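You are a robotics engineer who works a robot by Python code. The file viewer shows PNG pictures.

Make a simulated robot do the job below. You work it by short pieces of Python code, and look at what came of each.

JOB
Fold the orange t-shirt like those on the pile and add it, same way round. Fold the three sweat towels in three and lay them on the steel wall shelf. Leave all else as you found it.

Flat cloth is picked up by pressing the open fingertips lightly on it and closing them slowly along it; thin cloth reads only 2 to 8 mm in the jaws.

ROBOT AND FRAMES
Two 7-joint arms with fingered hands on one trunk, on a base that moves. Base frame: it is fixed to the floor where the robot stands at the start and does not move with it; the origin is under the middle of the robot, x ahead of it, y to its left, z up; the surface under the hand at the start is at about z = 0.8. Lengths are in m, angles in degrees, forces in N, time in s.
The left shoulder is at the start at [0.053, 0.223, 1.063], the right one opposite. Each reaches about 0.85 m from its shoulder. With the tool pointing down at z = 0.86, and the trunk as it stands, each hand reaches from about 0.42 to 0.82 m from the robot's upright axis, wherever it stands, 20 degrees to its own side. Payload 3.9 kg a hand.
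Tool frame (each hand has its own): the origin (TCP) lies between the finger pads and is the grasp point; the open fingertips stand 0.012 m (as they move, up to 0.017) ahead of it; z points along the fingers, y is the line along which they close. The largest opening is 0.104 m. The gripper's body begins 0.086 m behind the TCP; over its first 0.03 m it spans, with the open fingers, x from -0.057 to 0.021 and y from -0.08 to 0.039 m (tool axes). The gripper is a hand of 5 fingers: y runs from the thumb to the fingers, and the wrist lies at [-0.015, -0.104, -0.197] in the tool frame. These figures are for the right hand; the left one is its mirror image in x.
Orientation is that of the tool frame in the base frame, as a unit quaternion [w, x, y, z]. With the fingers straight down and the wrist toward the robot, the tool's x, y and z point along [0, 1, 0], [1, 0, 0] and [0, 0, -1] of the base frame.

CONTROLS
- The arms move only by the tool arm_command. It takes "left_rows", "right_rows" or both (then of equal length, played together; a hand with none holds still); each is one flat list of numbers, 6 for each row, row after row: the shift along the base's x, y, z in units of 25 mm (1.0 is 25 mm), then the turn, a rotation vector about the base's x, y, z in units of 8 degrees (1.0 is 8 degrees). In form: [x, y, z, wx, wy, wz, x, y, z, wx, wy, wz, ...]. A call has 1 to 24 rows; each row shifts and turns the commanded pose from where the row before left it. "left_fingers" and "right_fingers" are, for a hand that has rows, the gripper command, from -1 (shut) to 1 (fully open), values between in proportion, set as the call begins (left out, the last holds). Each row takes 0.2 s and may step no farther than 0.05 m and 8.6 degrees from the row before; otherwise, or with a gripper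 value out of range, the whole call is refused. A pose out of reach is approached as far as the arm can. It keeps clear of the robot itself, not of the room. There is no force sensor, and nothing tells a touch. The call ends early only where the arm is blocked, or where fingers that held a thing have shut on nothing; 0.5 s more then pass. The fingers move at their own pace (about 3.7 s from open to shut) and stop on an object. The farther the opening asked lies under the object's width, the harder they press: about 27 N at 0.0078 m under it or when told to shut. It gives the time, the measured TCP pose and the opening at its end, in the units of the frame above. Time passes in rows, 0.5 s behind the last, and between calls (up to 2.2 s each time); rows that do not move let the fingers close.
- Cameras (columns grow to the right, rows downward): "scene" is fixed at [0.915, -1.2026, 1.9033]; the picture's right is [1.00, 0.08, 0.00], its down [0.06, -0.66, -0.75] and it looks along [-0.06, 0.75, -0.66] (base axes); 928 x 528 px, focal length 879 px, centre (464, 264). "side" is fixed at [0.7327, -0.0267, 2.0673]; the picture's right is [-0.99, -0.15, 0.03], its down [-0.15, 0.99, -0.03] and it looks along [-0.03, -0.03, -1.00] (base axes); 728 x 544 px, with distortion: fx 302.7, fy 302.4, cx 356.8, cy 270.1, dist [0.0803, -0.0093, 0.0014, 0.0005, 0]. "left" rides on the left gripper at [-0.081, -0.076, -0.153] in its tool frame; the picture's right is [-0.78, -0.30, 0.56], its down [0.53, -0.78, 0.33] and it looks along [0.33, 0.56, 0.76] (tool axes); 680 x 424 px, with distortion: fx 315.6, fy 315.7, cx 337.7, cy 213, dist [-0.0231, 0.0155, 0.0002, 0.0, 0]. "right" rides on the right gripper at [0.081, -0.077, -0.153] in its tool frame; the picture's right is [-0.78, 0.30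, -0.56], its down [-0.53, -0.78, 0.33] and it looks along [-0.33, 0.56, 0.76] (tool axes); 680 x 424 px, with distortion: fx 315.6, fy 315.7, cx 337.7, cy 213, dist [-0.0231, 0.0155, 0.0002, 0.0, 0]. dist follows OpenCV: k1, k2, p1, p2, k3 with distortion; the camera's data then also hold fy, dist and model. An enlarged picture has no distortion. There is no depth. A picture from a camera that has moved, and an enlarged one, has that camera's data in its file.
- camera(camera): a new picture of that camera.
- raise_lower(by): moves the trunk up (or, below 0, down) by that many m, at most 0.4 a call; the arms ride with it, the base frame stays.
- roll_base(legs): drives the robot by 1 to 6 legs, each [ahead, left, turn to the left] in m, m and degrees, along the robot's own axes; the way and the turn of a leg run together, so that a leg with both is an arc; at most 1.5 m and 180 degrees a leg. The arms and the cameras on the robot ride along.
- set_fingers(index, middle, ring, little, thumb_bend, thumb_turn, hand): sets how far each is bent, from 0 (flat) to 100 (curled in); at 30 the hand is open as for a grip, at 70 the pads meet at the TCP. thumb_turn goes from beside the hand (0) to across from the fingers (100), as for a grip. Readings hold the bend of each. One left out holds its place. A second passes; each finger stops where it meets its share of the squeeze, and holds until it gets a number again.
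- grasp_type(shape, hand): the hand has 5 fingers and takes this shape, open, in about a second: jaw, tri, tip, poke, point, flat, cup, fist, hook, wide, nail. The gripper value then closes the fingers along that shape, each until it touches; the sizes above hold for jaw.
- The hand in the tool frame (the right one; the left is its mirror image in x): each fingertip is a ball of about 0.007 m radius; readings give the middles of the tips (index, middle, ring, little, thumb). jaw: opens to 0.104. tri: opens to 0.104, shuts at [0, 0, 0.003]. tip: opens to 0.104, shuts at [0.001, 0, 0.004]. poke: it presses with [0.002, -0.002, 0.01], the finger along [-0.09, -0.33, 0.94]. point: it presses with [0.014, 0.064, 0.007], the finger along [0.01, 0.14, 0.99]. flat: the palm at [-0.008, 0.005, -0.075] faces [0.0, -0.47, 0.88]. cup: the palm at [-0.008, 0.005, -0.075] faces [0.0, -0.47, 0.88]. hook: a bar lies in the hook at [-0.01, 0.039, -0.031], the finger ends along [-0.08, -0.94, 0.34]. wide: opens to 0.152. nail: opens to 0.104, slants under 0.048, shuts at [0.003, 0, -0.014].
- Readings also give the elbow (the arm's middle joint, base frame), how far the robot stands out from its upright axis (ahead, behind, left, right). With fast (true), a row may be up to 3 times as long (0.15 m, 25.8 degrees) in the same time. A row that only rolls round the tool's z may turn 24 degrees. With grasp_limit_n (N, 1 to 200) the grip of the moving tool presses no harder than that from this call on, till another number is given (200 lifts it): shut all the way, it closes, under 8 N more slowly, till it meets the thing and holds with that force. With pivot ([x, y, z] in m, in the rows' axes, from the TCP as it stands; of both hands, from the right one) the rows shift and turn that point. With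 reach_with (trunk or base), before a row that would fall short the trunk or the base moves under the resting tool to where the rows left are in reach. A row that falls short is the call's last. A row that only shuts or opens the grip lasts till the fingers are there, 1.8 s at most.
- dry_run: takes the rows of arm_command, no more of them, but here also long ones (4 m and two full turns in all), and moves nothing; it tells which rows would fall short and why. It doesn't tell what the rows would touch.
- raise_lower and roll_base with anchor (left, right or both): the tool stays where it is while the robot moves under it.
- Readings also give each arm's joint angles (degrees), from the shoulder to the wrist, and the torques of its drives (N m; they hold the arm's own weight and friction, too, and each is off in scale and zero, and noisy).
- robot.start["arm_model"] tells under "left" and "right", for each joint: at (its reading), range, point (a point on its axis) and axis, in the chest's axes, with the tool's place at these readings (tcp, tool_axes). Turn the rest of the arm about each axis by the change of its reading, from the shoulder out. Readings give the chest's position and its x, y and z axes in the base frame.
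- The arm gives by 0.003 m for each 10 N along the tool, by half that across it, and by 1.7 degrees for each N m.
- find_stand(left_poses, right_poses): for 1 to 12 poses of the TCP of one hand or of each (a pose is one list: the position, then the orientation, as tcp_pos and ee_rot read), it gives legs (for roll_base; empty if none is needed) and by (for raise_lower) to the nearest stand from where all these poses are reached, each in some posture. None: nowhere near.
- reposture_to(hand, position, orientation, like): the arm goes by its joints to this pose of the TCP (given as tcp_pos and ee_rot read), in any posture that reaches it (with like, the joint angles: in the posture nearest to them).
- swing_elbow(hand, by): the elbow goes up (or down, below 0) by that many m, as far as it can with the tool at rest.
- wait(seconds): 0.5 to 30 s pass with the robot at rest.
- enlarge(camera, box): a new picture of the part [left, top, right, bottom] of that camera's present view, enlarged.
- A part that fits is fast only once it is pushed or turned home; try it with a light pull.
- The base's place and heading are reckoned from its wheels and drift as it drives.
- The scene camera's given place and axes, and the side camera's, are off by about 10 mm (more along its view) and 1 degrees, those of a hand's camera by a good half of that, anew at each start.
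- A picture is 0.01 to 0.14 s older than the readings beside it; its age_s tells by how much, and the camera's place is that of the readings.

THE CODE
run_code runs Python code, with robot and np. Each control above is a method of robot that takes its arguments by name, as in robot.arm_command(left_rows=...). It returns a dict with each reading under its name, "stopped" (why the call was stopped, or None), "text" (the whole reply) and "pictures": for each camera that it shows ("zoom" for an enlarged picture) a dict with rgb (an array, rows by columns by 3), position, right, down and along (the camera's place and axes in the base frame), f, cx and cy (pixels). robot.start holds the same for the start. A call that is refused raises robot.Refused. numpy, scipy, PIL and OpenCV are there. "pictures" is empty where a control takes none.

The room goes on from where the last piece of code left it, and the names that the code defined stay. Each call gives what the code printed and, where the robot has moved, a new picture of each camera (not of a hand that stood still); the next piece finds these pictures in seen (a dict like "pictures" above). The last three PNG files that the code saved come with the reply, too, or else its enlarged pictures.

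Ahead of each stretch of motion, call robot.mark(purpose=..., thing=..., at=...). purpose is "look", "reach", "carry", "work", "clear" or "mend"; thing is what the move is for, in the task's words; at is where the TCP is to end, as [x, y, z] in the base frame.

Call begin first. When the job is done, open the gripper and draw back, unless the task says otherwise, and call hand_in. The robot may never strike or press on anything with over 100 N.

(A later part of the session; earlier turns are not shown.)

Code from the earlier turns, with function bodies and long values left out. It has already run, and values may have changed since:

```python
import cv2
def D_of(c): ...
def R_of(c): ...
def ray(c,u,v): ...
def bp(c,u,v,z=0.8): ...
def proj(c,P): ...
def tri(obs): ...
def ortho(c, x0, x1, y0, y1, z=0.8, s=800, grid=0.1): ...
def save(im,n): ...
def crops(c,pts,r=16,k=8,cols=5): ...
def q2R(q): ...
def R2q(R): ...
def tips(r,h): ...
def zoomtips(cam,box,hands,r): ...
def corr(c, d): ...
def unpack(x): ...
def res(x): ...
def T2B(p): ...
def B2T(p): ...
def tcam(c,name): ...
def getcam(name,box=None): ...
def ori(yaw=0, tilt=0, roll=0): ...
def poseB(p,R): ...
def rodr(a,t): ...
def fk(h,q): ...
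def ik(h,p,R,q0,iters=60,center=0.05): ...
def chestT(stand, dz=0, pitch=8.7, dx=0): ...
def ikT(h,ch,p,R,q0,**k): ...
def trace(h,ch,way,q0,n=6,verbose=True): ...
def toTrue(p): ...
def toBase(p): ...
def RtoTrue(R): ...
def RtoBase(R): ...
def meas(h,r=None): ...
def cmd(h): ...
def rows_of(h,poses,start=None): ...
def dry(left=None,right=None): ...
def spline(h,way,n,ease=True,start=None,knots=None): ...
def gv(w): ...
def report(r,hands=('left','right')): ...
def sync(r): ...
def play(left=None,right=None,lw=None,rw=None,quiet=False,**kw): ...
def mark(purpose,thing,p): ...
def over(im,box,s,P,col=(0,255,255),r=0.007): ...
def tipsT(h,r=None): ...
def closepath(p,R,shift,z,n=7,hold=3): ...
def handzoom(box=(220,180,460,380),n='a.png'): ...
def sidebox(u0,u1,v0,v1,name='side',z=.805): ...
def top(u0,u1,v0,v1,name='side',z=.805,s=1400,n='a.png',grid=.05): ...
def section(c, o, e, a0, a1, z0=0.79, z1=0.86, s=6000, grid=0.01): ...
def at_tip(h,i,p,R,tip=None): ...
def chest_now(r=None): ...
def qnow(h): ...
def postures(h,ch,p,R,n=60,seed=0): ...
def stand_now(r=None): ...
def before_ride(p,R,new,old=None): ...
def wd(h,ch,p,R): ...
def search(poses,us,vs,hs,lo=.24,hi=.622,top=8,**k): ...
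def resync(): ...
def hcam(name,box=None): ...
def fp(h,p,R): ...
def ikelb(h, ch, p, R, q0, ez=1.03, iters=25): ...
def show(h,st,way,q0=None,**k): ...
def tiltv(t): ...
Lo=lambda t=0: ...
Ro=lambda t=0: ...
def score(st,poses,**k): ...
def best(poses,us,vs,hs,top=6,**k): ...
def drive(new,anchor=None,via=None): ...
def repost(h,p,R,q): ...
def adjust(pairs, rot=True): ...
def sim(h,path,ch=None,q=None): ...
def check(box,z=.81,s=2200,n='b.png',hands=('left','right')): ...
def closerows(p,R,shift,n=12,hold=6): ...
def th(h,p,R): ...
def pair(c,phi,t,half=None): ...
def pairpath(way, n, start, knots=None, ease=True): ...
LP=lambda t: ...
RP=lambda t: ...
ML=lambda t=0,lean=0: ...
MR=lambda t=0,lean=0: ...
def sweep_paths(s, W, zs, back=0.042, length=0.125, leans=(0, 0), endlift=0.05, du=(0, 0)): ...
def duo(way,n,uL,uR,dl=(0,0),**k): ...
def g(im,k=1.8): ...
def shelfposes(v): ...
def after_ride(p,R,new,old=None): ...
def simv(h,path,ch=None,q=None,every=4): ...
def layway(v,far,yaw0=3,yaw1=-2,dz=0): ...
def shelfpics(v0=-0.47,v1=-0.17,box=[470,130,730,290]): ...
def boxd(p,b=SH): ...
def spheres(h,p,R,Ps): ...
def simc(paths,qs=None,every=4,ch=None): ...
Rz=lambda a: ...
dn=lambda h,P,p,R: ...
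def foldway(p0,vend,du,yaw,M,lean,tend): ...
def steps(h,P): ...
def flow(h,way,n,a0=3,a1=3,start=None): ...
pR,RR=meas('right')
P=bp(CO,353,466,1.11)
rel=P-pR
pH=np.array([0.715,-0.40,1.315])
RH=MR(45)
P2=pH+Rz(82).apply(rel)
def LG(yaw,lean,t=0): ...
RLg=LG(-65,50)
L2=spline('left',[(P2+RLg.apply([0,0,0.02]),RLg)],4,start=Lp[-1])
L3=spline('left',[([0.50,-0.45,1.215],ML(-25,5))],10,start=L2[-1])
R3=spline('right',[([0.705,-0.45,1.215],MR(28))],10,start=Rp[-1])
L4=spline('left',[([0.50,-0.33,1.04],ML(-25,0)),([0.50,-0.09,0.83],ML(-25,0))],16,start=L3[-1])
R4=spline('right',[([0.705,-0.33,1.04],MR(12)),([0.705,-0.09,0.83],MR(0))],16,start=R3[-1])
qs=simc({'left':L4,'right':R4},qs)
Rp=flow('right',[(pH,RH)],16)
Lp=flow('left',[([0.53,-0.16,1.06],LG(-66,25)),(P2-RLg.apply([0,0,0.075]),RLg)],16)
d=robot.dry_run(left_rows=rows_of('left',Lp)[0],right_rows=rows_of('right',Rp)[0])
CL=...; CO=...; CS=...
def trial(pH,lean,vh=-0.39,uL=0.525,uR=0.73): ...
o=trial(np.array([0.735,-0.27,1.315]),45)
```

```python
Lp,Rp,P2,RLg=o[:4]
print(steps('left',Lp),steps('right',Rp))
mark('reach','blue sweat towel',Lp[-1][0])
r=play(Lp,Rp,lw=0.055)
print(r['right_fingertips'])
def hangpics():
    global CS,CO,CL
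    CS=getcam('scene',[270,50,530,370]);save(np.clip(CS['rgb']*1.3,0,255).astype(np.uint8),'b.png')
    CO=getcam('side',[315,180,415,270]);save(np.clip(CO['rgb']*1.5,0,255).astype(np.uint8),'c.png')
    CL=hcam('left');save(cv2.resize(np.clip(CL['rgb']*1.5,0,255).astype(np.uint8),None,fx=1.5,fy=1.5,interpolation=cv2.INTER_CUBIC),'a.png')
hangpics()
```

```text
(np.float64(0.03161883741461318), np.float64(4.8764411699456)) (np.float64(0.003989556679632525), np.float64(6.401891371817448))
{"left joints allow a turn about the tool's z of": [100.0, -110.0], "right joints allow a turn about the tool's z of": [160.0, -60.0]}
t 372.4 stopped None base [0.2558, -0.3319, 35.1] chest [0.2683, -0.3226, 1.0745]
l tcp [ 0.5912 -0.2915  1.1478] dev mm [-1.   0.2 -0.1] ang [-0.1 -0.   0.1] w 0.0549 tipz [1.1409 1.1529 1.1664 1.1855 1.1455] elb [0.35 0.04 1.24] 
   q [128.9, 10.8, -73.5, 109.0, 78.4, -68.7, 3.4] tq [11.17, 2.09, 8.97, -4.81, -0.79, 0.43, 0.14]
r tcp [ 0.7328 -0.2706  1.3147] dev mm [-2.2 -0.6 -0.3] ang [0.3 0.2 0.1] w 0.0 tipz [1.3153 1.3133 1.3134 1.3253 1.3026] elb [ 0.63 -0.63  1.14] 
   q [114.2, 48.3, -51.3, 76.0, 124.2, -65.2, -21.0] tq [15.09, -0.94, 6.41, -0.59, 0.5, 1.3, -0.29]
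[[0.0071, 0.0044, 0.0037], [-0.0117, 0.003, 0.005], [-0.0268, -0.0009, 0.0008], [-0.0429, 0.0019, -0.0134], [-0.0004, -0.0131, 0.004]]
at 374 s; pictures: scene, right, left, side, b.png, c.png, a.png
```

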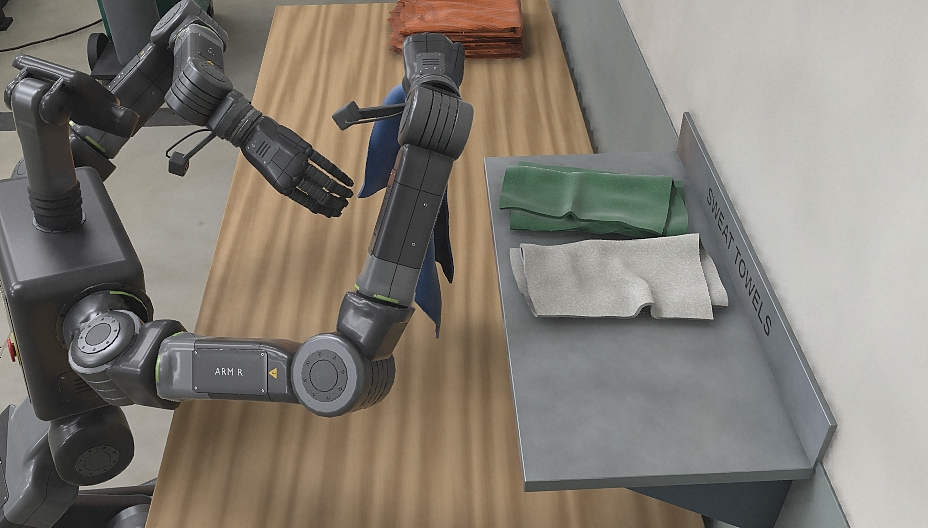

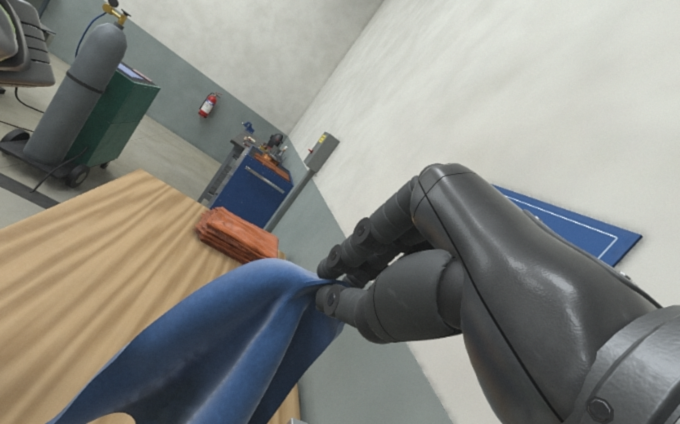

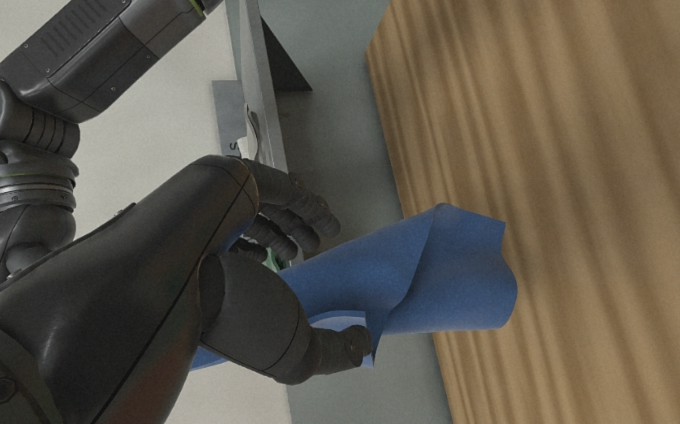

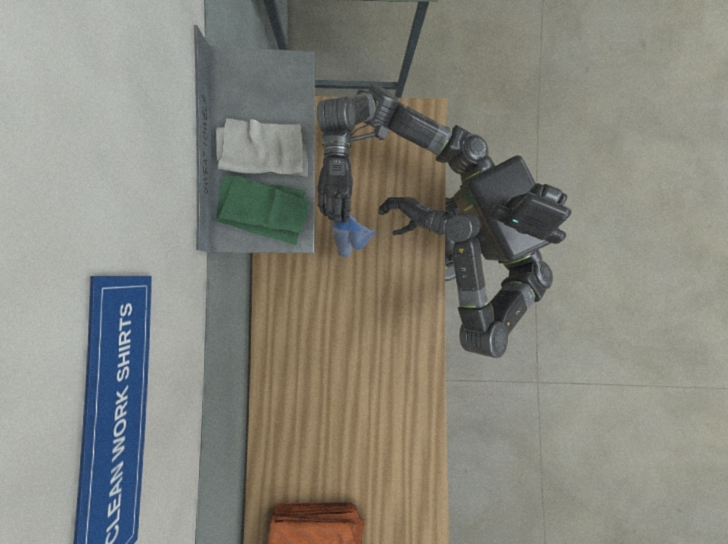

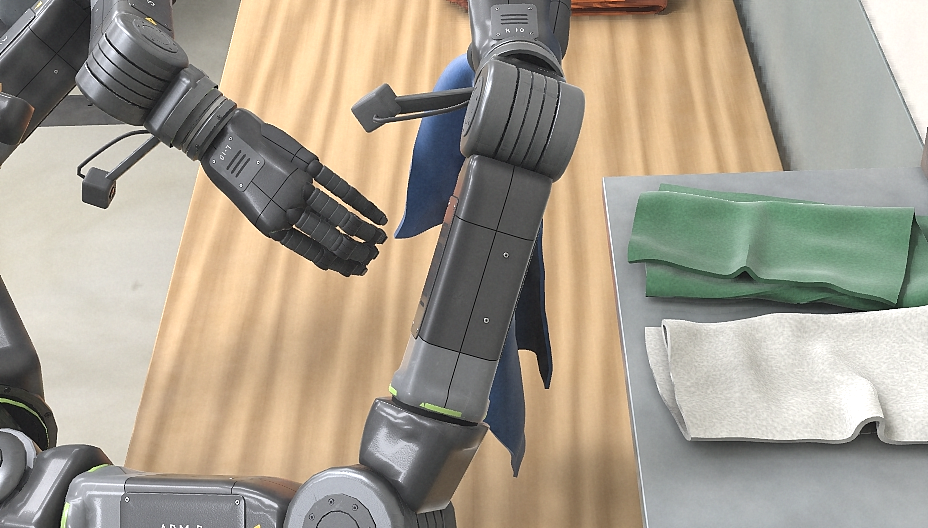

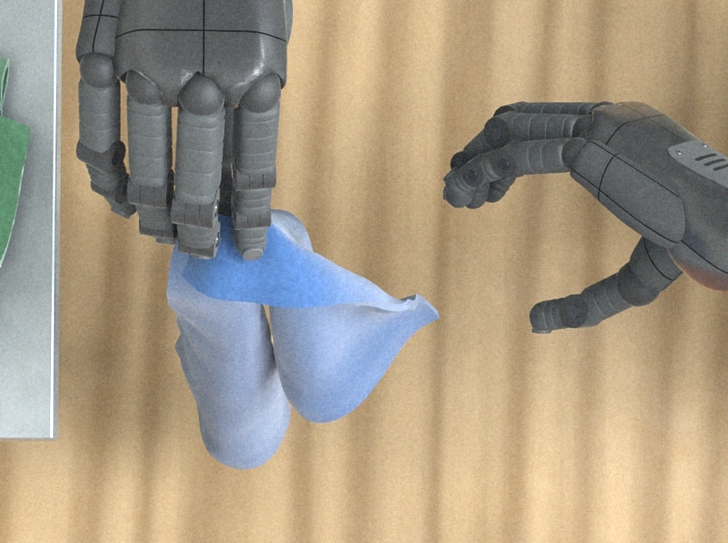

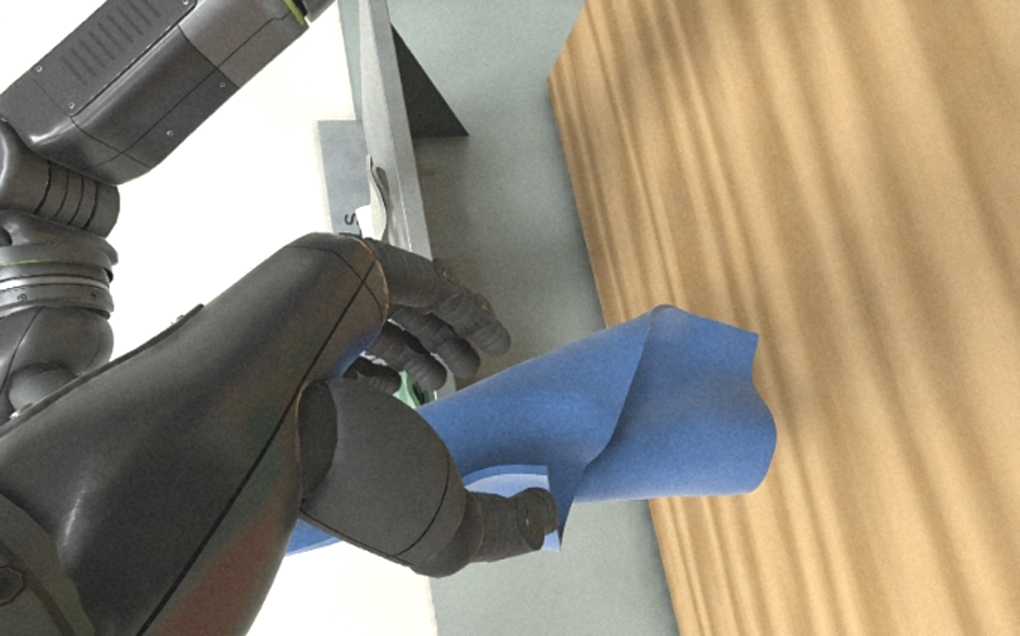

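```python
Pc,res=tri([(CS,395,238),(CO,439,316),(CL,547/1.5,466/1.5)]);print(Pc.round(4),np.round(res,4))
print(tri([(CS,395,238),(CL,547/1.5,466/1.5)]),tri([(CO,439,316),(CL,547/1.5,466/1.5)]),tri([(CS,395,238),(CO,439,316)]))
print('up edge',tri([(CS,407,203),(CO,415,296)]), tri([(CS,409,180),(CO,405,298)]))
print('low edge',tri([(CS,425,231),(CO,385,378)]),tri([(CO,320,422),(CL,560/1.5,550/1.5)]))
# own fingertips as seen by the fixed cameras
T=tipsT('left');print(T.round(3));print(proj(CO,T).round(0),proj(CS,T).round(0))
```

```text
[ 0.6336 -0.2621  1.1207] [0.0021 0.003  0.0033]
(array([ 0.63502549, -0.26396046,  1.12116298]), [0.002010334548712054, 0.0020103345487120653]) (array([ 0.63222388, -0.26265009,  1.11989997]), [0.0028295364250817486, 0.002829536425081668]) (array([ 0.6334725 , -0.25967573,  1.12063443]), [0.0016478980306062893, 0.0016478980306063602])
up edge (array([ 0.64830326, -0.26368564,  1.16106925]), [0.0007047223729478961, 0.0007047223729476902]) (array([ 0.65317234, -0.25947659,  1.18231536]), [0.0009914153714336855, 0.0009914153714337063])
low edge (array([ 0.65945544, -0.22916692,  1.10535475]), [0.001051025784265903, 0.0010510257842660155]) (array([ 0.69260182, -0.20777826,  1.10212862]), [0.0016821010815075076, 0.0016821010815074242])
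[[ 0.605 -0.324  1.141]
 [ 0.616 -0.318  1.153]
 [ 0.624 -0.315  1.166]
 [ 0.627 -0.317  1.185]
 [ 0.578 -0.258  1.146]]
[[497. 185.]
 [478. 190.]
 [465. 191.]
 [464. 178.]
 [551. 313.]] [[355. 264.]
 [367. 248.]
 [375. 233.]
 [376. 216.]
 [329. 216.]]
at 374 s; pictures: none, as the robot has not moved
```

```python
RLg=LG(-55,54);Pg=np.array([0.650,-0.249,1.132])
way=spline('left',[(Pg-RLg.apply([0,0,0.035]),LG(-57,52)),(Pg,RLg)],6)
d=robot.dry_run(left_rows=rows_of('left',way)[0]);print(d['text'][:100])
if 'every row' in d['text']:
    mark('reach','blue sweat towel',Pg)
    r=play(left=way,lw=0.04)
    hangpics()
```

```text
every row is in reach
left fingertips at the last pose, as now bent (base frame): [[0.73, -0.191, 1.
{"left joints allow a turn about the tool's z of": [100.0, -100.0]}
t 377.2 stopped None base [0.2558, -0.3319, 35.1] chest [0.2686, -0.3228, 1.0745]
l tcp [ 0.6491 -0.2496  1.1322] dev mm [-0.9 -0.6  0.2] ang [ 0.2  0.1 -0.2] w 0.039 tipz [1.1246 1.1383 1.1534 1.1735 1.1304] elb [0.36 0.03 1.23] 
   q [127.8, 9.9, -81.5, 107.0, 63.5, -69.8, 7.9] tq [11.09, 2.9, 9.06, -3.97, -1.0, 0.36, 0.12]
at 378 s; pictures: scene, left, side, b.png, c.png, a.png
```

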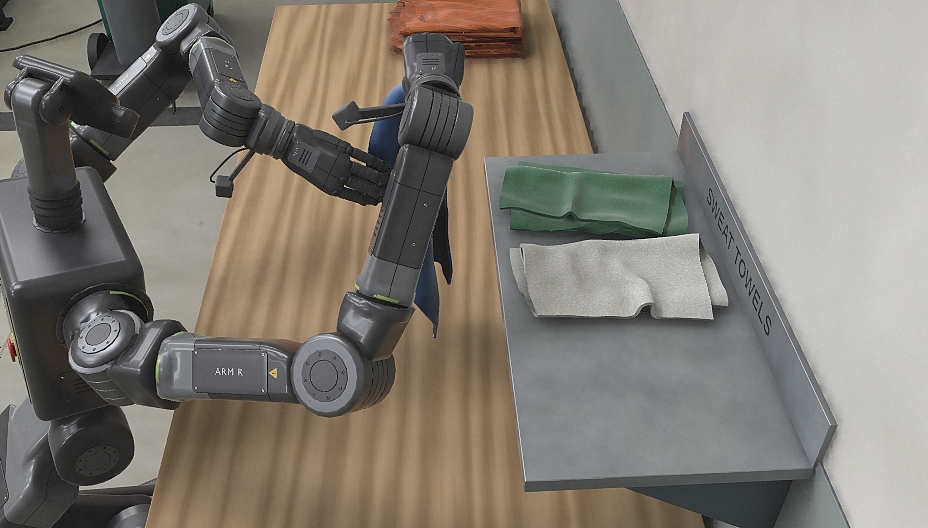

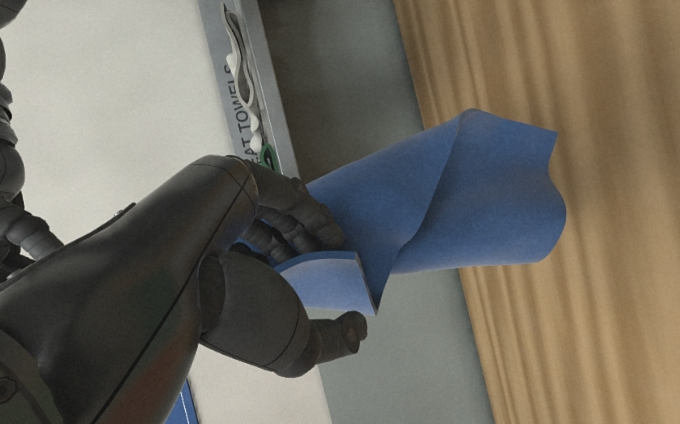

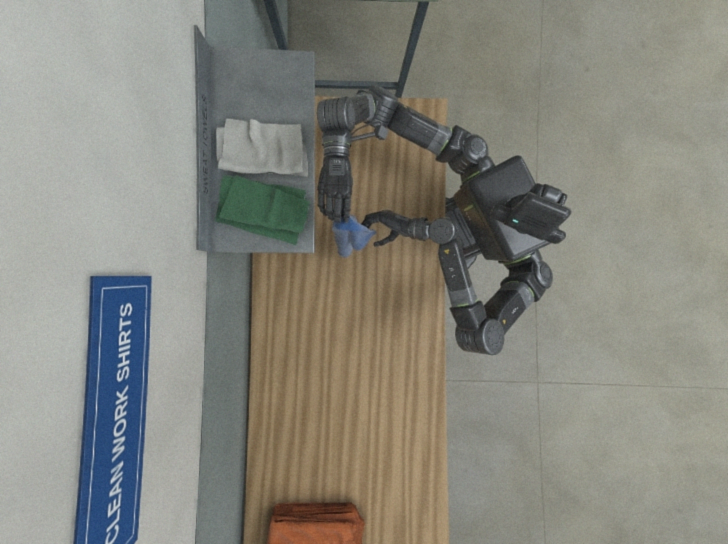

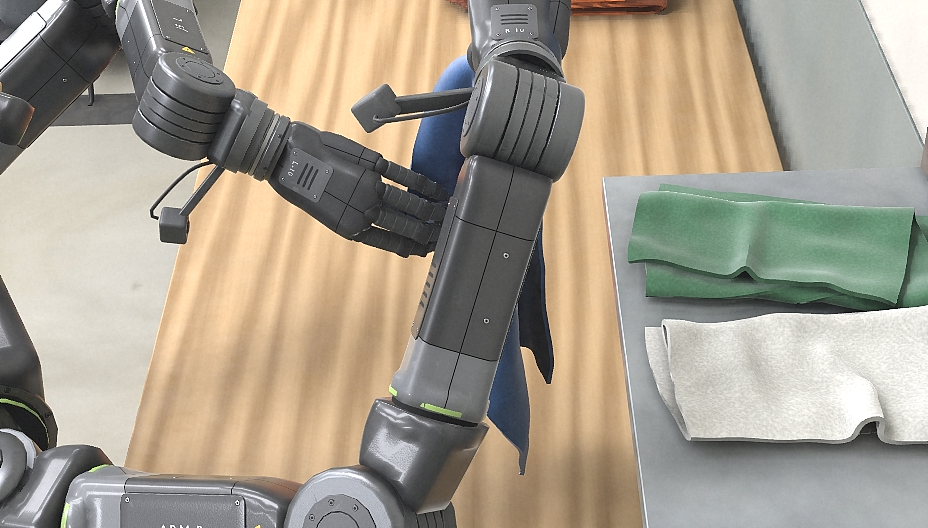

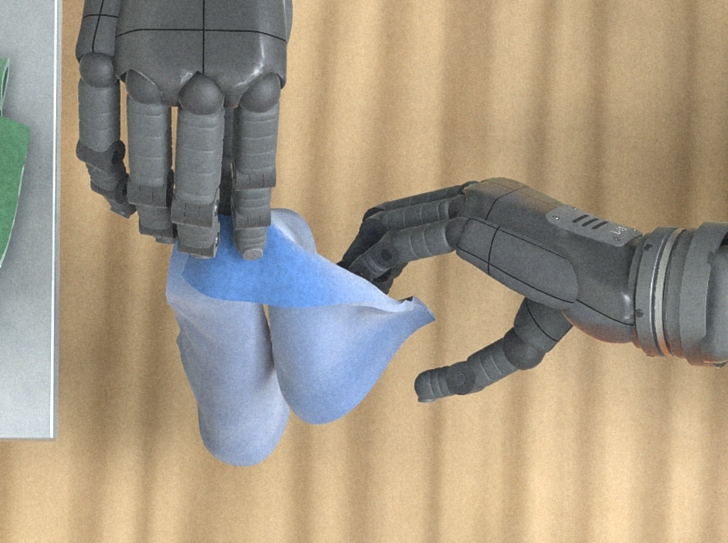

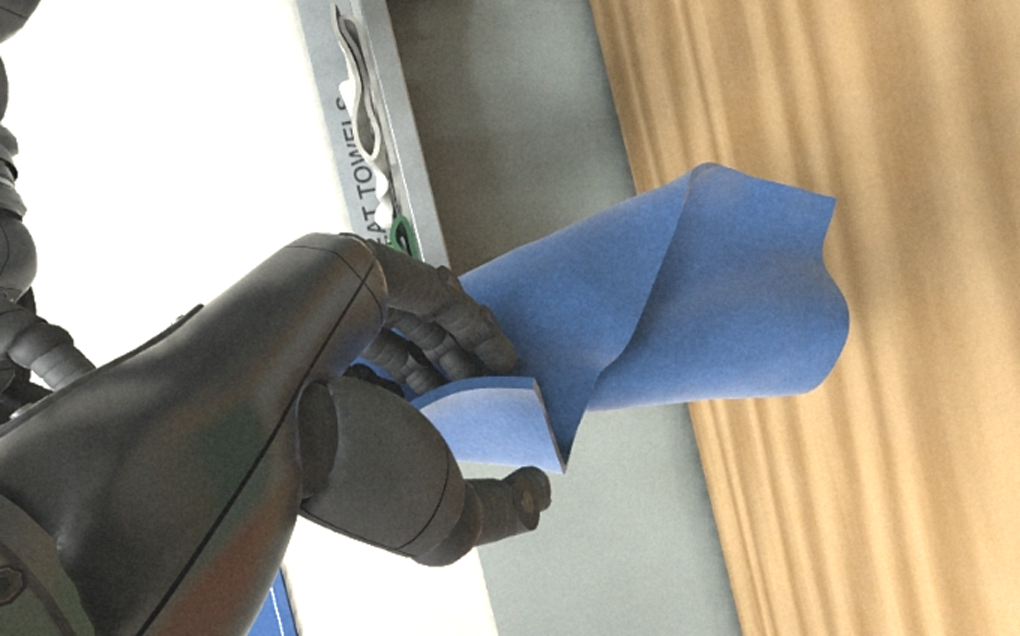

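```python
mark('work','blue sweat towel',Pg)
r=play(left=[cmd('left')]*8,lw=0.0,grasp_limit_n=10)
print(r['left_fingertips'],r['left_bend'])
CL=hcam('left',(220,170,440,380));save(cv2.resize(np.clip(CL['rgb']*1.8,0,255).astype(np.uint8),None,fx=1.5,fy=1.5,interpolation=cv2.INTER_CUBIC),'a.png')
CO=getcam('side',[315,180,415,270]);save(np.clip(CO['rgb']*1.5,0,255).astype(np.uint8),'c.png')
print(np.linalg.norm(meas('left')[0]-meas('right')[0]))
```

```text
{"left joints allow a turn about the tool's z of": [100.0, -100.0]}
t 381.3 stopped None base [0.2558, -0.3319, 35.1] chest [0.2685, -0.3227, 1.0745]
l tcp [ 0.6491 -0.2492  1.1321] dev mm [-0.9 -0.2  0.1] ang [ 0.1  0.2 -0.3] w 0.0 tipz [1.123  1.1385 1.1534 1.1732 1.1309] elb [0.36 0.03 1.23] 
   q [127.8, 10.0, -81.5, 107.0, 63.5, -69.8, 7.9] tq [11.53, 2.37, 9.2, -4.15, -0.89, 0.3, 0.1]
[[-0.0074, 0.0039, 0.0053], [0.0116, 0.004, 0.0051], [0.0269, 0.0002, 0.0007], [0.0422, 0.0026, -0.0119], [0.0011, -0.0089, 0.0036]] [68.0, 70.0, 72.0, 72.0, 70.0, 100.0]
0.202214020285439
at 381 s; pictures: scene, left, side, a.png, c.png
```

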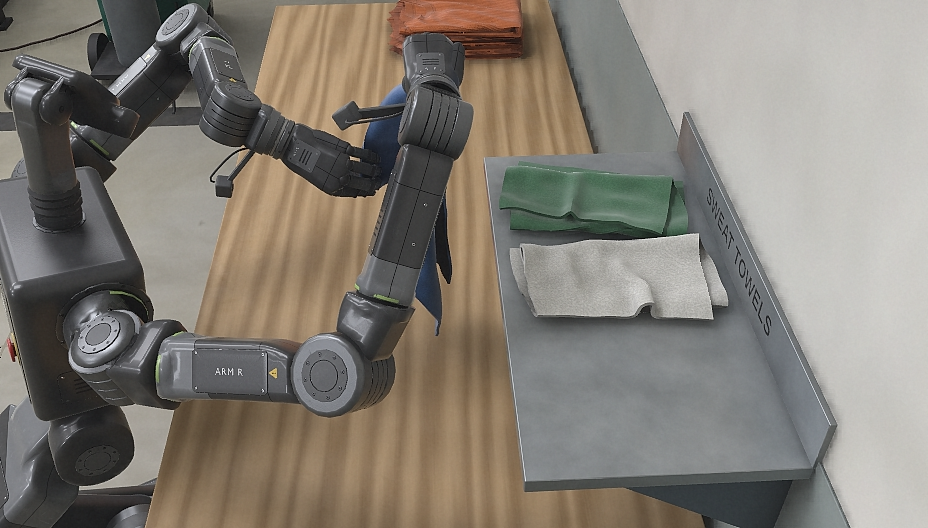

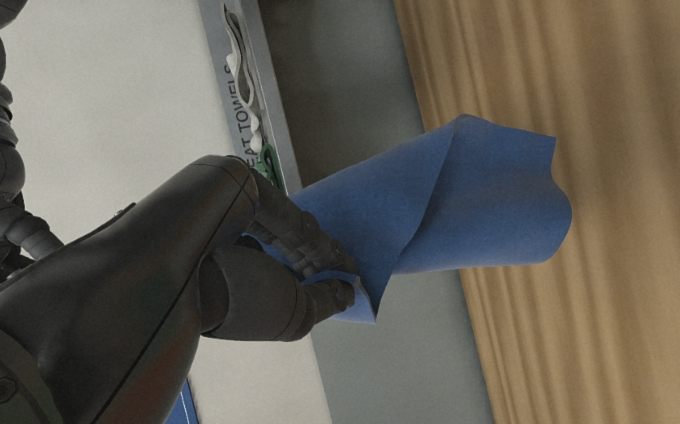

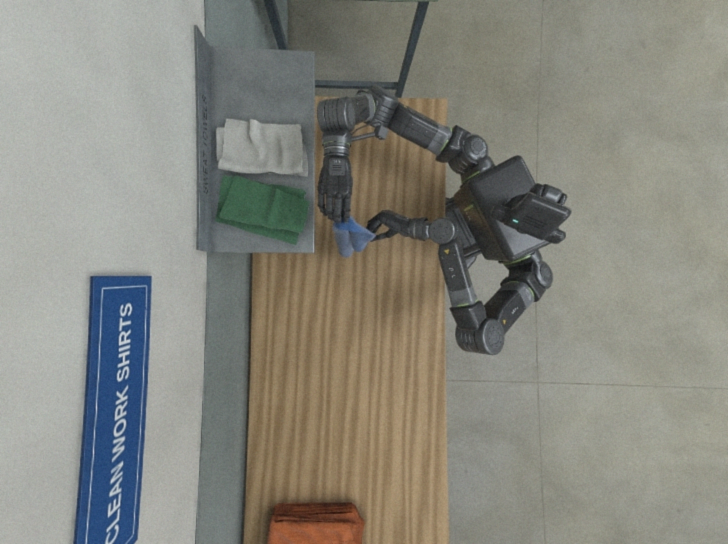

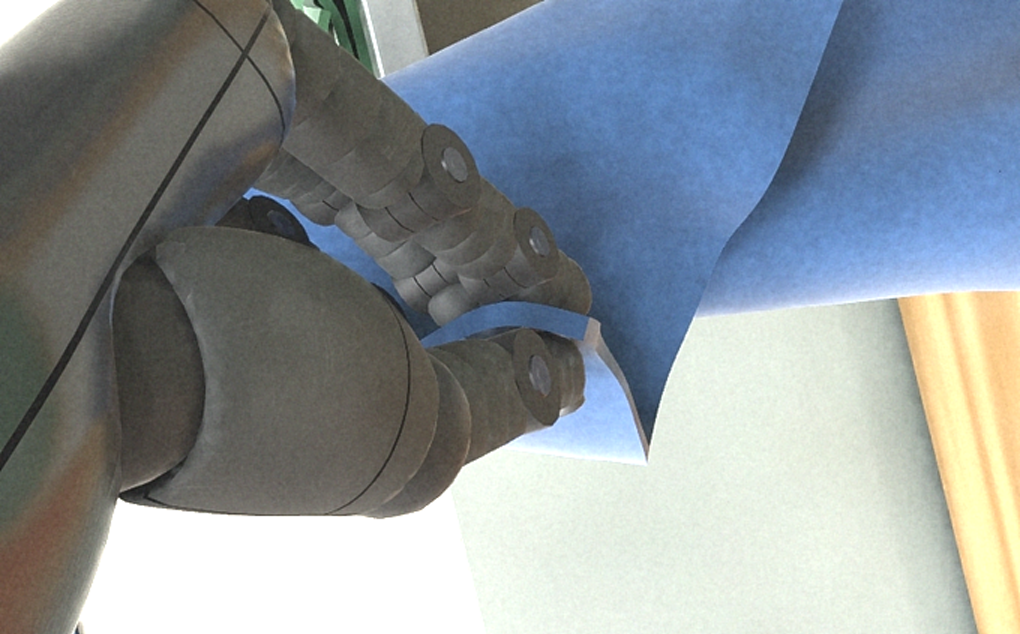

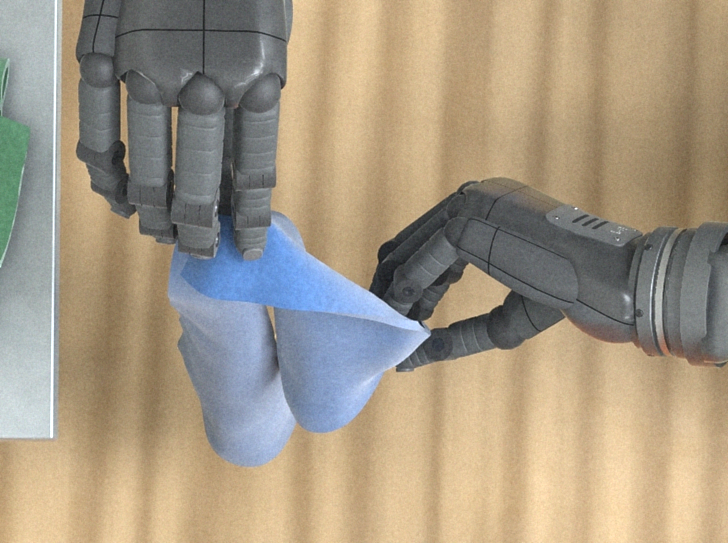

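```python
Lp=spline('left',[([0.575,-0.315,1.175],LG(-70,30,-10)),([0.523,-0.39,1.232],ML(-25,3))],14)
Rp=spline('right',[([0.735,-0.325,1.29],MR(37)),([0.727,-0.39,1.232],MR(28))],14)
print([round(float(np.linalg.norm(a[0]-b[0])),3) for a,b in zip(Lp,Rp)],steps('left',Lp))
qs=simc({'left':Lp,'right':Rp},every=30)
d=robot.dry_run(left_rows=rows_of('left',Lp)[0],right_rows=rows_of('right',Rp)[0]);print(d['text'][:200])
if 'every row' in d['text']:
    mark('work','blue sweat towel',Rp[-1][0])
    r=play(Lp,Rp)
    print(r['left_fingertips'],r['right_fingertips'])
    CS=getcam('scene',[200,100,520,440]);save(np.clip(CS['rgb']*1.3,0,255).astype(np.uint8),'b.png')
    CO=getcam('side',[320,140,450,250]);save(np.clip(CO['rgb']*1.5,0,255).astype(np.uint8),'c.png')
```

```text
[0.202, 0.2, 0.199, 0.197, 0.197, 0.196, 0.196, 0.196, 0.197, 0.198, 0.199, 0.201, 0.203, 0.204] (np.float64(0.020150464367718873), np.float64(6.6936512891715125))
0 l [ 0.64 -0.25  1.14] e0.000 q[127  11 -80 107  65 -69   8] elbz 1.23 sh 0.154 | r [ 0.73 -0.28  1.31] e0.000 q[114  48 -51  75 124 -67 -21] elbz 1.14 sh 0.132 hh 0.107
13 l [ 0.52 -0.39  1.23] e0.000 q[113  -2 -50  81 122 -71 -20] elbz 1.17 sh 0.278 | r [ 0.73 -0.39  1.23] e0.000 q[111  61 -49  81 125 -85 -24] elbz 1.12 sh 0.103 hh 0.103
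min shelf 0.103, hands 0.103
every row is in reach
left fingertips at the last pose, as now bent (base frame): [[0.594, -0.329, 1.229], [0.612, -0.326, 1.23], [0.626, -0.318, 1.232], [0.64, -0.312, 1.246], [0.6, -0.316, 1.225]]
r
{"left joints allow a turn about the tool's z of": [50.0, -160.0], "right joints allow a turn about the tool's z of": [180.0, -50.0]}
t 384.6 stopped None base [0.2558, -0.3319, 35.1] chest [0.2701, -0.3224, 1.0702]
l tcp [ 0.5219 -0.3905  1.2321] dev mm [-1.1 -0.5  0.1] ang [-0.1 -0.1 -0. ] w 0.0 tipz [1.2291 1.2297 1.2329 1.246  1.2251] elb [ 0.41 -0.    1.18] 
   q [116.1, -1.0, -52.0, 80.7, 125.2, -69.2, -21.0] tq [12.17, 2.44, 8.77, -1.02, 0.24, 1.07, 0.12]
r tcp [ 0.725  -0.3905  1.2319] dev mm [-2.  -0.5 -0.1] ang [0.5 0.2 0. ] w 0.0 tipz [1.2299 1.2289 1.2307 1.2444 1.2221] elb [ 0.6  -0.7   1.12] 
   q [113.8, 62.3, -52.3, 81.4, 127.2, -84.3, -23.9] tq [12.08, -1.65, 5.99, -1.14, 0.55, 1.18, -0.25]
[[-0.0071, 0.0046, 0.0051], [0.0116, 0.004, 0.0051], [0.0269, 0.0002, 0.0007], [0.0422, 0.0026, -0.0119], [0.0006, -0.0082, 0.0039]] [[0.0061, 0.0027, 0.0038], [-0.0117, 0.003, 0.005], [-0.0268, -0.0009, 0.0008], [-0.0429, 0.0019, -0.0134], [-0.0004, -0.0131, 0.004]]
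at 385 s; pictures: scene, right, left, side, b.png, c.png
```

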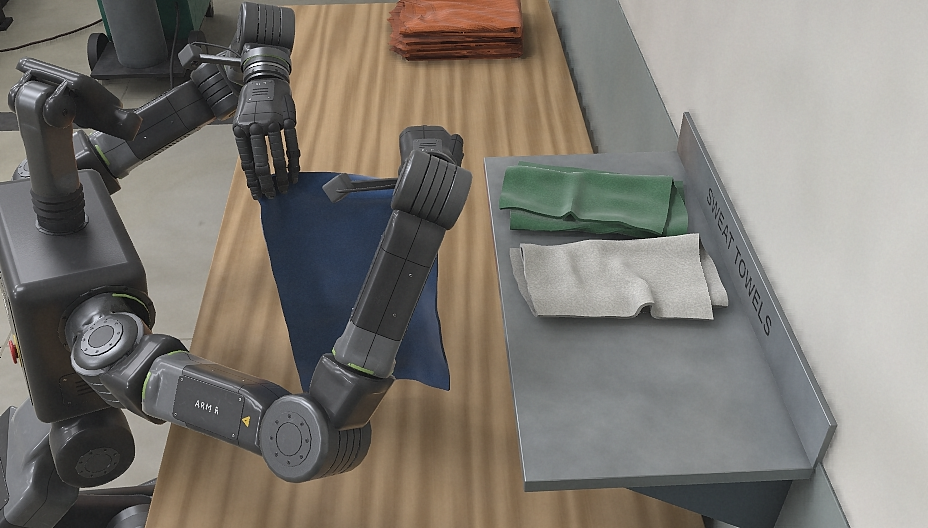

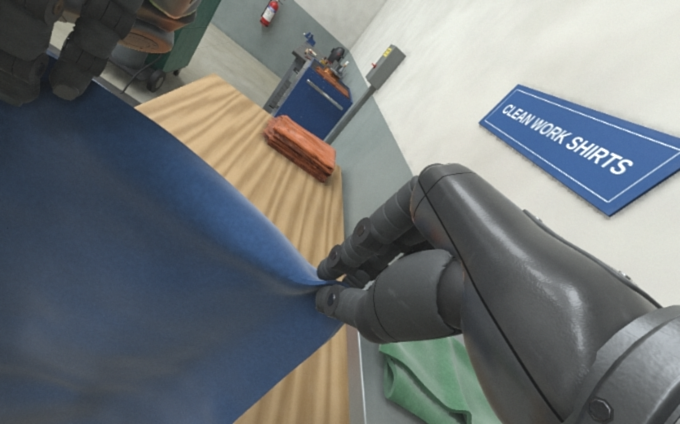

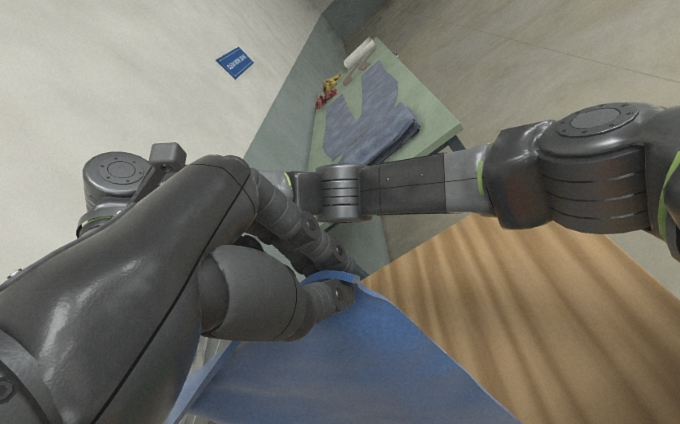

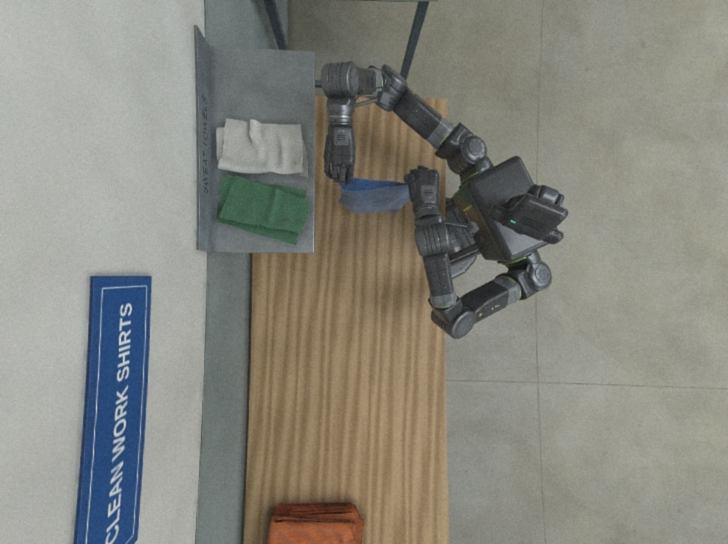

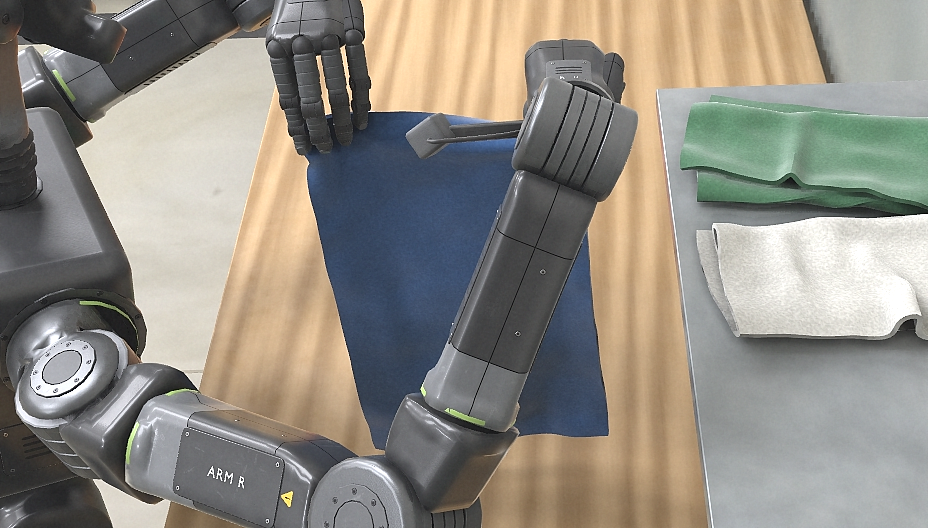

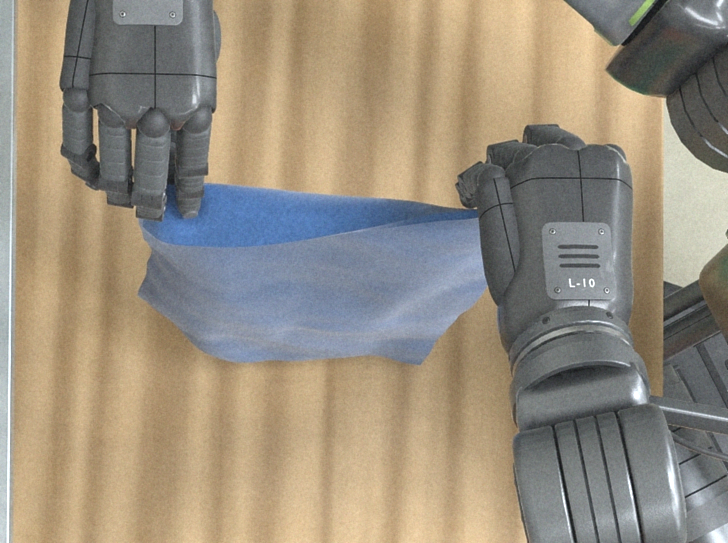

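```python
print(tri([(CS,374,449),(CO,420,364)]),tri([(CS,608,435),(CO,138,293)]))
v0=-0.39
W=[(-.39,1.232),(-.385,1.195),(-.335,1.165),(-.25,1.085),(-.16,0.985),(-.085,0.895),(-.04,0.845),(-.025,0.822)]
tl=[-25,-25,-25,-25,-26,-30,-34,-36];tr=[28,28,27,25,24,22,20,18]
Lp=flow('left',[([0.523,v,z+ (0.004 if z<0.85 else 0)],ML(a,2)) for (v,z),a in list(zip(W,tl))[1:]],24)
Rp=flow('right',[([0.727,v,z],MR(a)) for (v,z),a in list(zip(W,tr))[1:]],24)
print(max(np.abs(a[0]-b[0]+[0.204,0,0]).max() for a,b in zip(Lp,Rp)))
qs=simc({'left':Lp,'right':Rp},every=4)
d=robot.dry_run(left_rows=rows_of('left',Lp)[0],right_rows=rows_of('right',Rp)[0]);print(d['text'][:200])
```

```text
(array([ 0.52707211, -0.37760024,  0.82527311]), [0.0003454969411014994, 0.0003454969411016378]) (array([ 0.76230247, -0.41960519,  0.87894693]), [0.004761752624843153, 0.004761752624843114])
0.004451317018868917
0 l [ 0.52 -0.39  1.22] e0.000 q[115   0 -52  82 125 -69 -21] elbz 1.17 sh 0.275 | r [ 0.73 -0.39  1.22] e0.000 q[113  62 -52  82 127 -84 -24] elbz 1.12 sh 0.098 hh 0.103
4 l [ 0.52 -0.34  1.17] e0.000 q[105   8 -52  92 124 -70 -24] elbz 1.11 sh 0.258 | r [ 0.73 -0.34  1.17] e0.000 q[105  62 -54  91 124 -73 -24] elbz 1.09 sh 0.063 hh 0.102
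8 l [ 0.52 -0.26  1.1 ] e0.000 q[ 93  19 -51 100 124 -74 -32] elbz 1.05 sh 0.243 | r [ 0.73 -0.26  1.09] e0.000 q[ 98  56 -59  97 115 -62 -21] elbz 1.07 sh 0.040 hh 0.099
12 l [ 0.52 -0.19  1.02] e0.000 q[ 80  29 -49 102 124 -78 -44] elbz 0.99 sh 0.246 | r [ 0.73 -0.19  1.02] e0.000 q[ 92  48 -64  97 105 -52 -19] elbz 1.04 sh 0.034 hh 0.098
16 l [ 0.52 -0.12  0.94] e0.000 q[ 69  36 -47  97 125 -83 -60] elbz 0.94 sh 0.276 | r [ 0.73 -0.12  0.93] e0.000 q[ 86  38 -70  91  97 -45 -19] elbz 1.01 sh 0.043 hh 0.100
20 l [ 0.52 -0.05  0.86] e0.000 q[ 60  38 -45  83 128 -91 -79] elbz 0.91 sh 0.337 | r [ 0.73 -0.05  0.85] e0.000 q[ 82  25 -74  77  92 -40 -22] elbz 0.98 sh 0.091 hh 0.102
23 l [ 0.52 -0.02  0.83] e0.000 q[ 58  37 -45  75 129 -95 -86] elbz 0.90 sh 0.365 | r [ 0.73 -0.02  0.82] e0.000 q[ 81  20 -75  70  91 -40 -24] elbz 0.97 sh 0.113 hh 0.102
min shelf 0.033, hands 0.098
every row is in reach
left fingertips at the last pose, as now bent (base frame): [[0.543, 0.031, 0.825], [0.561, 0.035, 0.824], [0.576, 0.043, 0.826], [0.589, 0.051, 0.838], [0.55, 0.043, 0.818]]
rig
at 388 s; pictures: scene, side
```

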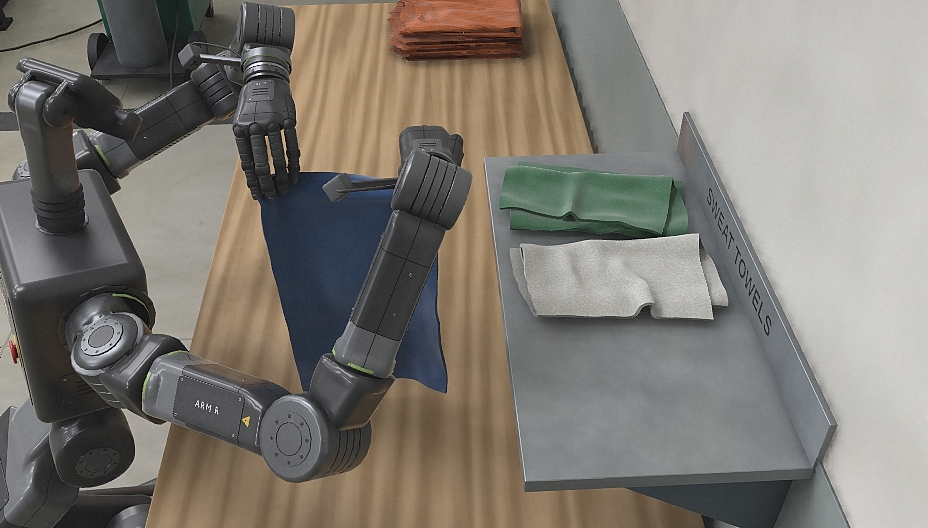

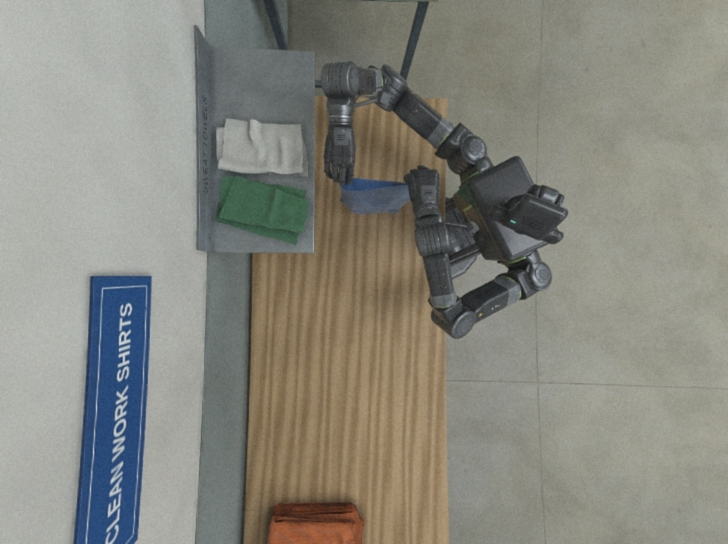

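```python
uL,uR=0.532,0.732
WL=[(-.40,1.216),(-.355,1.19),(-.275,1.125),(-.17,1.025),(-.07,0.925),(-.005,0.86),(0.025,0.826)]
off=[(0,-.033),(-.005,-.034),(-.009,-.033),(-.014,-.031),(-.022,-.025),(-.03,-.015),(-.035,-.003)]
tl=[-25,-25,-25,-26,-28,-30,-30];tr=[28,27,25,24,22,20,18];kn=[0,.08,.19,.37,.58,.78,.92,1]
Lp=spline('left',[([uL,v,z],ML(a,2)) for (v,z),a in zip(WL,tl)],24,knots=kn)
Rp=spline('right',[([uR,v+o_[0],z+o_[1]],MR(a,4)) for (v,z),o_,a in zip(WL,off,tr)],24,knots=kn)
print([round(float(np.linalg.norm(a[0]-b[0])),3) for a,b in zip(Lp,Rp)],steps('left',Lp))
qs=simc({'left':Lp,'right':Rp},every=6)
FL=[([0.55,-0.09,0.86],ML()),([0.55,-0.09,0.812],ML()),([0.55,-0.22,0.9],ML(8)),([0.55,-0.33,0.83],ML(15)),([0.5,-0.15,0.93],ML()),([0.5,0.05,0.93],ori(-70)),([0.5,0.05,0.93],ori(-70)),([0.5,0.05,0.93],ori(-70))]
FR=[([0.70,-0.09,0.86],MR()),([0.70,-0.09,0.812],MR()),([0.70,-0.22,0.9],MR(10)),([0.70,-0.33,0.83],MR(22)),([0.68,-0.36,0.88],MR(10)),([0.62,-0.32,0.88],ori(40)),([0.575,-0.29,0.86],ori(0)),([0.575,-0.29,0.816],ori(0))]
qs=simc({'left':FL,'right':FR},qs,every=1)
d=robot.dry_run(left_rows=rows_of('left',Lp[1::2]+FL)[0],right_rows=rows_of('right',Rp[1::2]+FR)[0]);print(d['text'][:400])
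```

```text
[0.203, 0.202, 0.203, 0.203, 0.203, 0.203, 0.203, 0.203, 0.203, 0.203, 0.203, 0.203, 0.203, 0.203, 0.203, 0.203, 0.203, 0.203, 0.203, 0.203, 0.203, 0.203, 0.203, 0.203] (np.float64(0.03892285653948795), np.float64(0.79457433669695))
0 l [ 0.53 -0.4   1.23] e0.000 q[115  -2 -52  80 125 -69 -21] elbz 1.17 sh 0.273 | r [ 0.73 -0.4   1.22] e0.000 q[112  64 -52  84 127 -82 -25] elbz 1.11 sh 0.091 hh 0.096
6 l [ 0.53 -0.33  1.17] e0.000 q[106   7 -52  89 124 -72 -25] elbz 1.12 sh 0.252 | r [ 0.73 -0.34  1.14] e0.000 q[102  65 -54  96 121 -69 -26] elbz 1.08 sh 0.052 hh 0.091
12 l [ 0.53 -0.18  1.04] e0.000 q[ 83  27 -48  98 125 -80 -44] elbz 1.00 sh 0.236 | r [ 0.73 -0.2   1.01] e0.000 q[ 91  51 -65 100 101 -50 -18] elbz 1.04 sh 0.040 hh 0.094
18 l [ 0.53 -0.04  0.89] e0.000 q[ 66  38 -45  82 127 -93 -75] elbz 0.93 sh 0.316 | r [ 0.73 -0.06  0.87] e0.000 q[ 83  29 -75  83  87 -38 -17] elbz 0.99 sh 0.085 hh 0.105
23 l [0.53 0.03 0.83] e0.000 q[  64   37  -46   66  125 -101  -90] elbz 0.92 sh 0.379 | r [ 0.73 -0.01  0.82] e0.000 q[ 82  18 -77  69  85 -38 -21] elbz 0.98 sh 0.118 hh 0.110
min shelf 0.035, hands 0.088
0 l [ 0.55 -0.09  0.86] e0.000 q[ 76  31 -59  94 104 -90 -57] elbz 0.97 sh 0.279 | r [ 0.7  -0.09  0.86] e0.000 q[ 92  24 -81  81  88 -59  -8] elbz 1.03 sh 0.075 hh 0.042
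1 l [ 0.55 -0.09  0.81] e0.000 q[ 72  31 -62  93 100 -86 -61] elbz 0.95 sh 0.301 | r [ 0.7  -0.09  0.81] e0.000 q[ 87  24 -82  80  85 -55 -10] elbz 1.01 sh 0.104 hh 0.042
2 l [ 0.55 -0.22  0.9 ] e0.000 q[ 85  14 -66  99  97 -88 -34] elbz 1.00 sh 0.215 | r [ 0.7  -0.22  0.9 ] e0.000 q[ 88  51 -73 104  95 -54 -14] elbz 1.03 sh 0.068 hh 0.045
3 l [ 0.55 -0.33  0.83] e0.000 q[ 84  -3 -78  94  84 -83 -24] elbz 0.99 sh 0.219 | r [ 0.7  -0.33  0.83] e0.000 q[ 65  74 -68 110 120 -36 -51] elbz 1.01 sh 0.131 hh 0.046
4 l [ 0.5  -0.15  0.93] e0.000 q[ 82  31 -58 109 109 -88 -39] elbz 1.00 sh 0.279 | r [ 0.68 -0.36  0.88] e0.000 q[ 78  77 -68 117 108 -51 -30] elbz 1.04 sh 0.094 hh 0.155
5 l [0.5  0.05 0.93] e0.000 q[ 79  51 -51  95 111 -93 -52] elbz 1.01 sh 0.352 | r [ 0.62 -0.32  0.88] e0.000 q[ 86  60 -72 140  57 -84  66] elbz 1.03 sh 0.169 hh 0.264
6 l [0.5  0.05 0.93] e0.000 q[ 80  52 -51  95 111 -93 -52] elbz 1.01 sh 0.352 | r [ 0.57 -0.29  0.86] e0.000 q[  99   33  -92  138   60 -113  127] elbz 1.06 sh 0.114 hh 0.165
7 l [0.5  0.05 0.93] e0.000 q[ 80  52 -52  95 111 -92 -52] elbz 1.01 sh 0.352 | r [ 0.57 -0.29  0.82] e0.000 q[  95   33  -99  138   52 -110  129] elbz 1.04 sh 0.123 hh 0.164
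min shelf 0.068, hands 0.042
every row is in reach
left fingertips at the last pose, as now bent (base frame): [[0.512, 0.103, 0.925], [0.528, 0.112, 0.925], [0.54, 0.123, 0.929], [0.554, 0.128, 0.942], [0.513, 0.118, 0.926]]
right fingertips at the last pose, as now bent (base frame): [[0.638, -0.209, 0.812], [0.641, -0.228, 0.811], [0.64, -0.243, 0.815], [0.644, -0.259, 0.829], [0.624, -0.218, 0.812]]
at 389 s; pictures: scene, side
```

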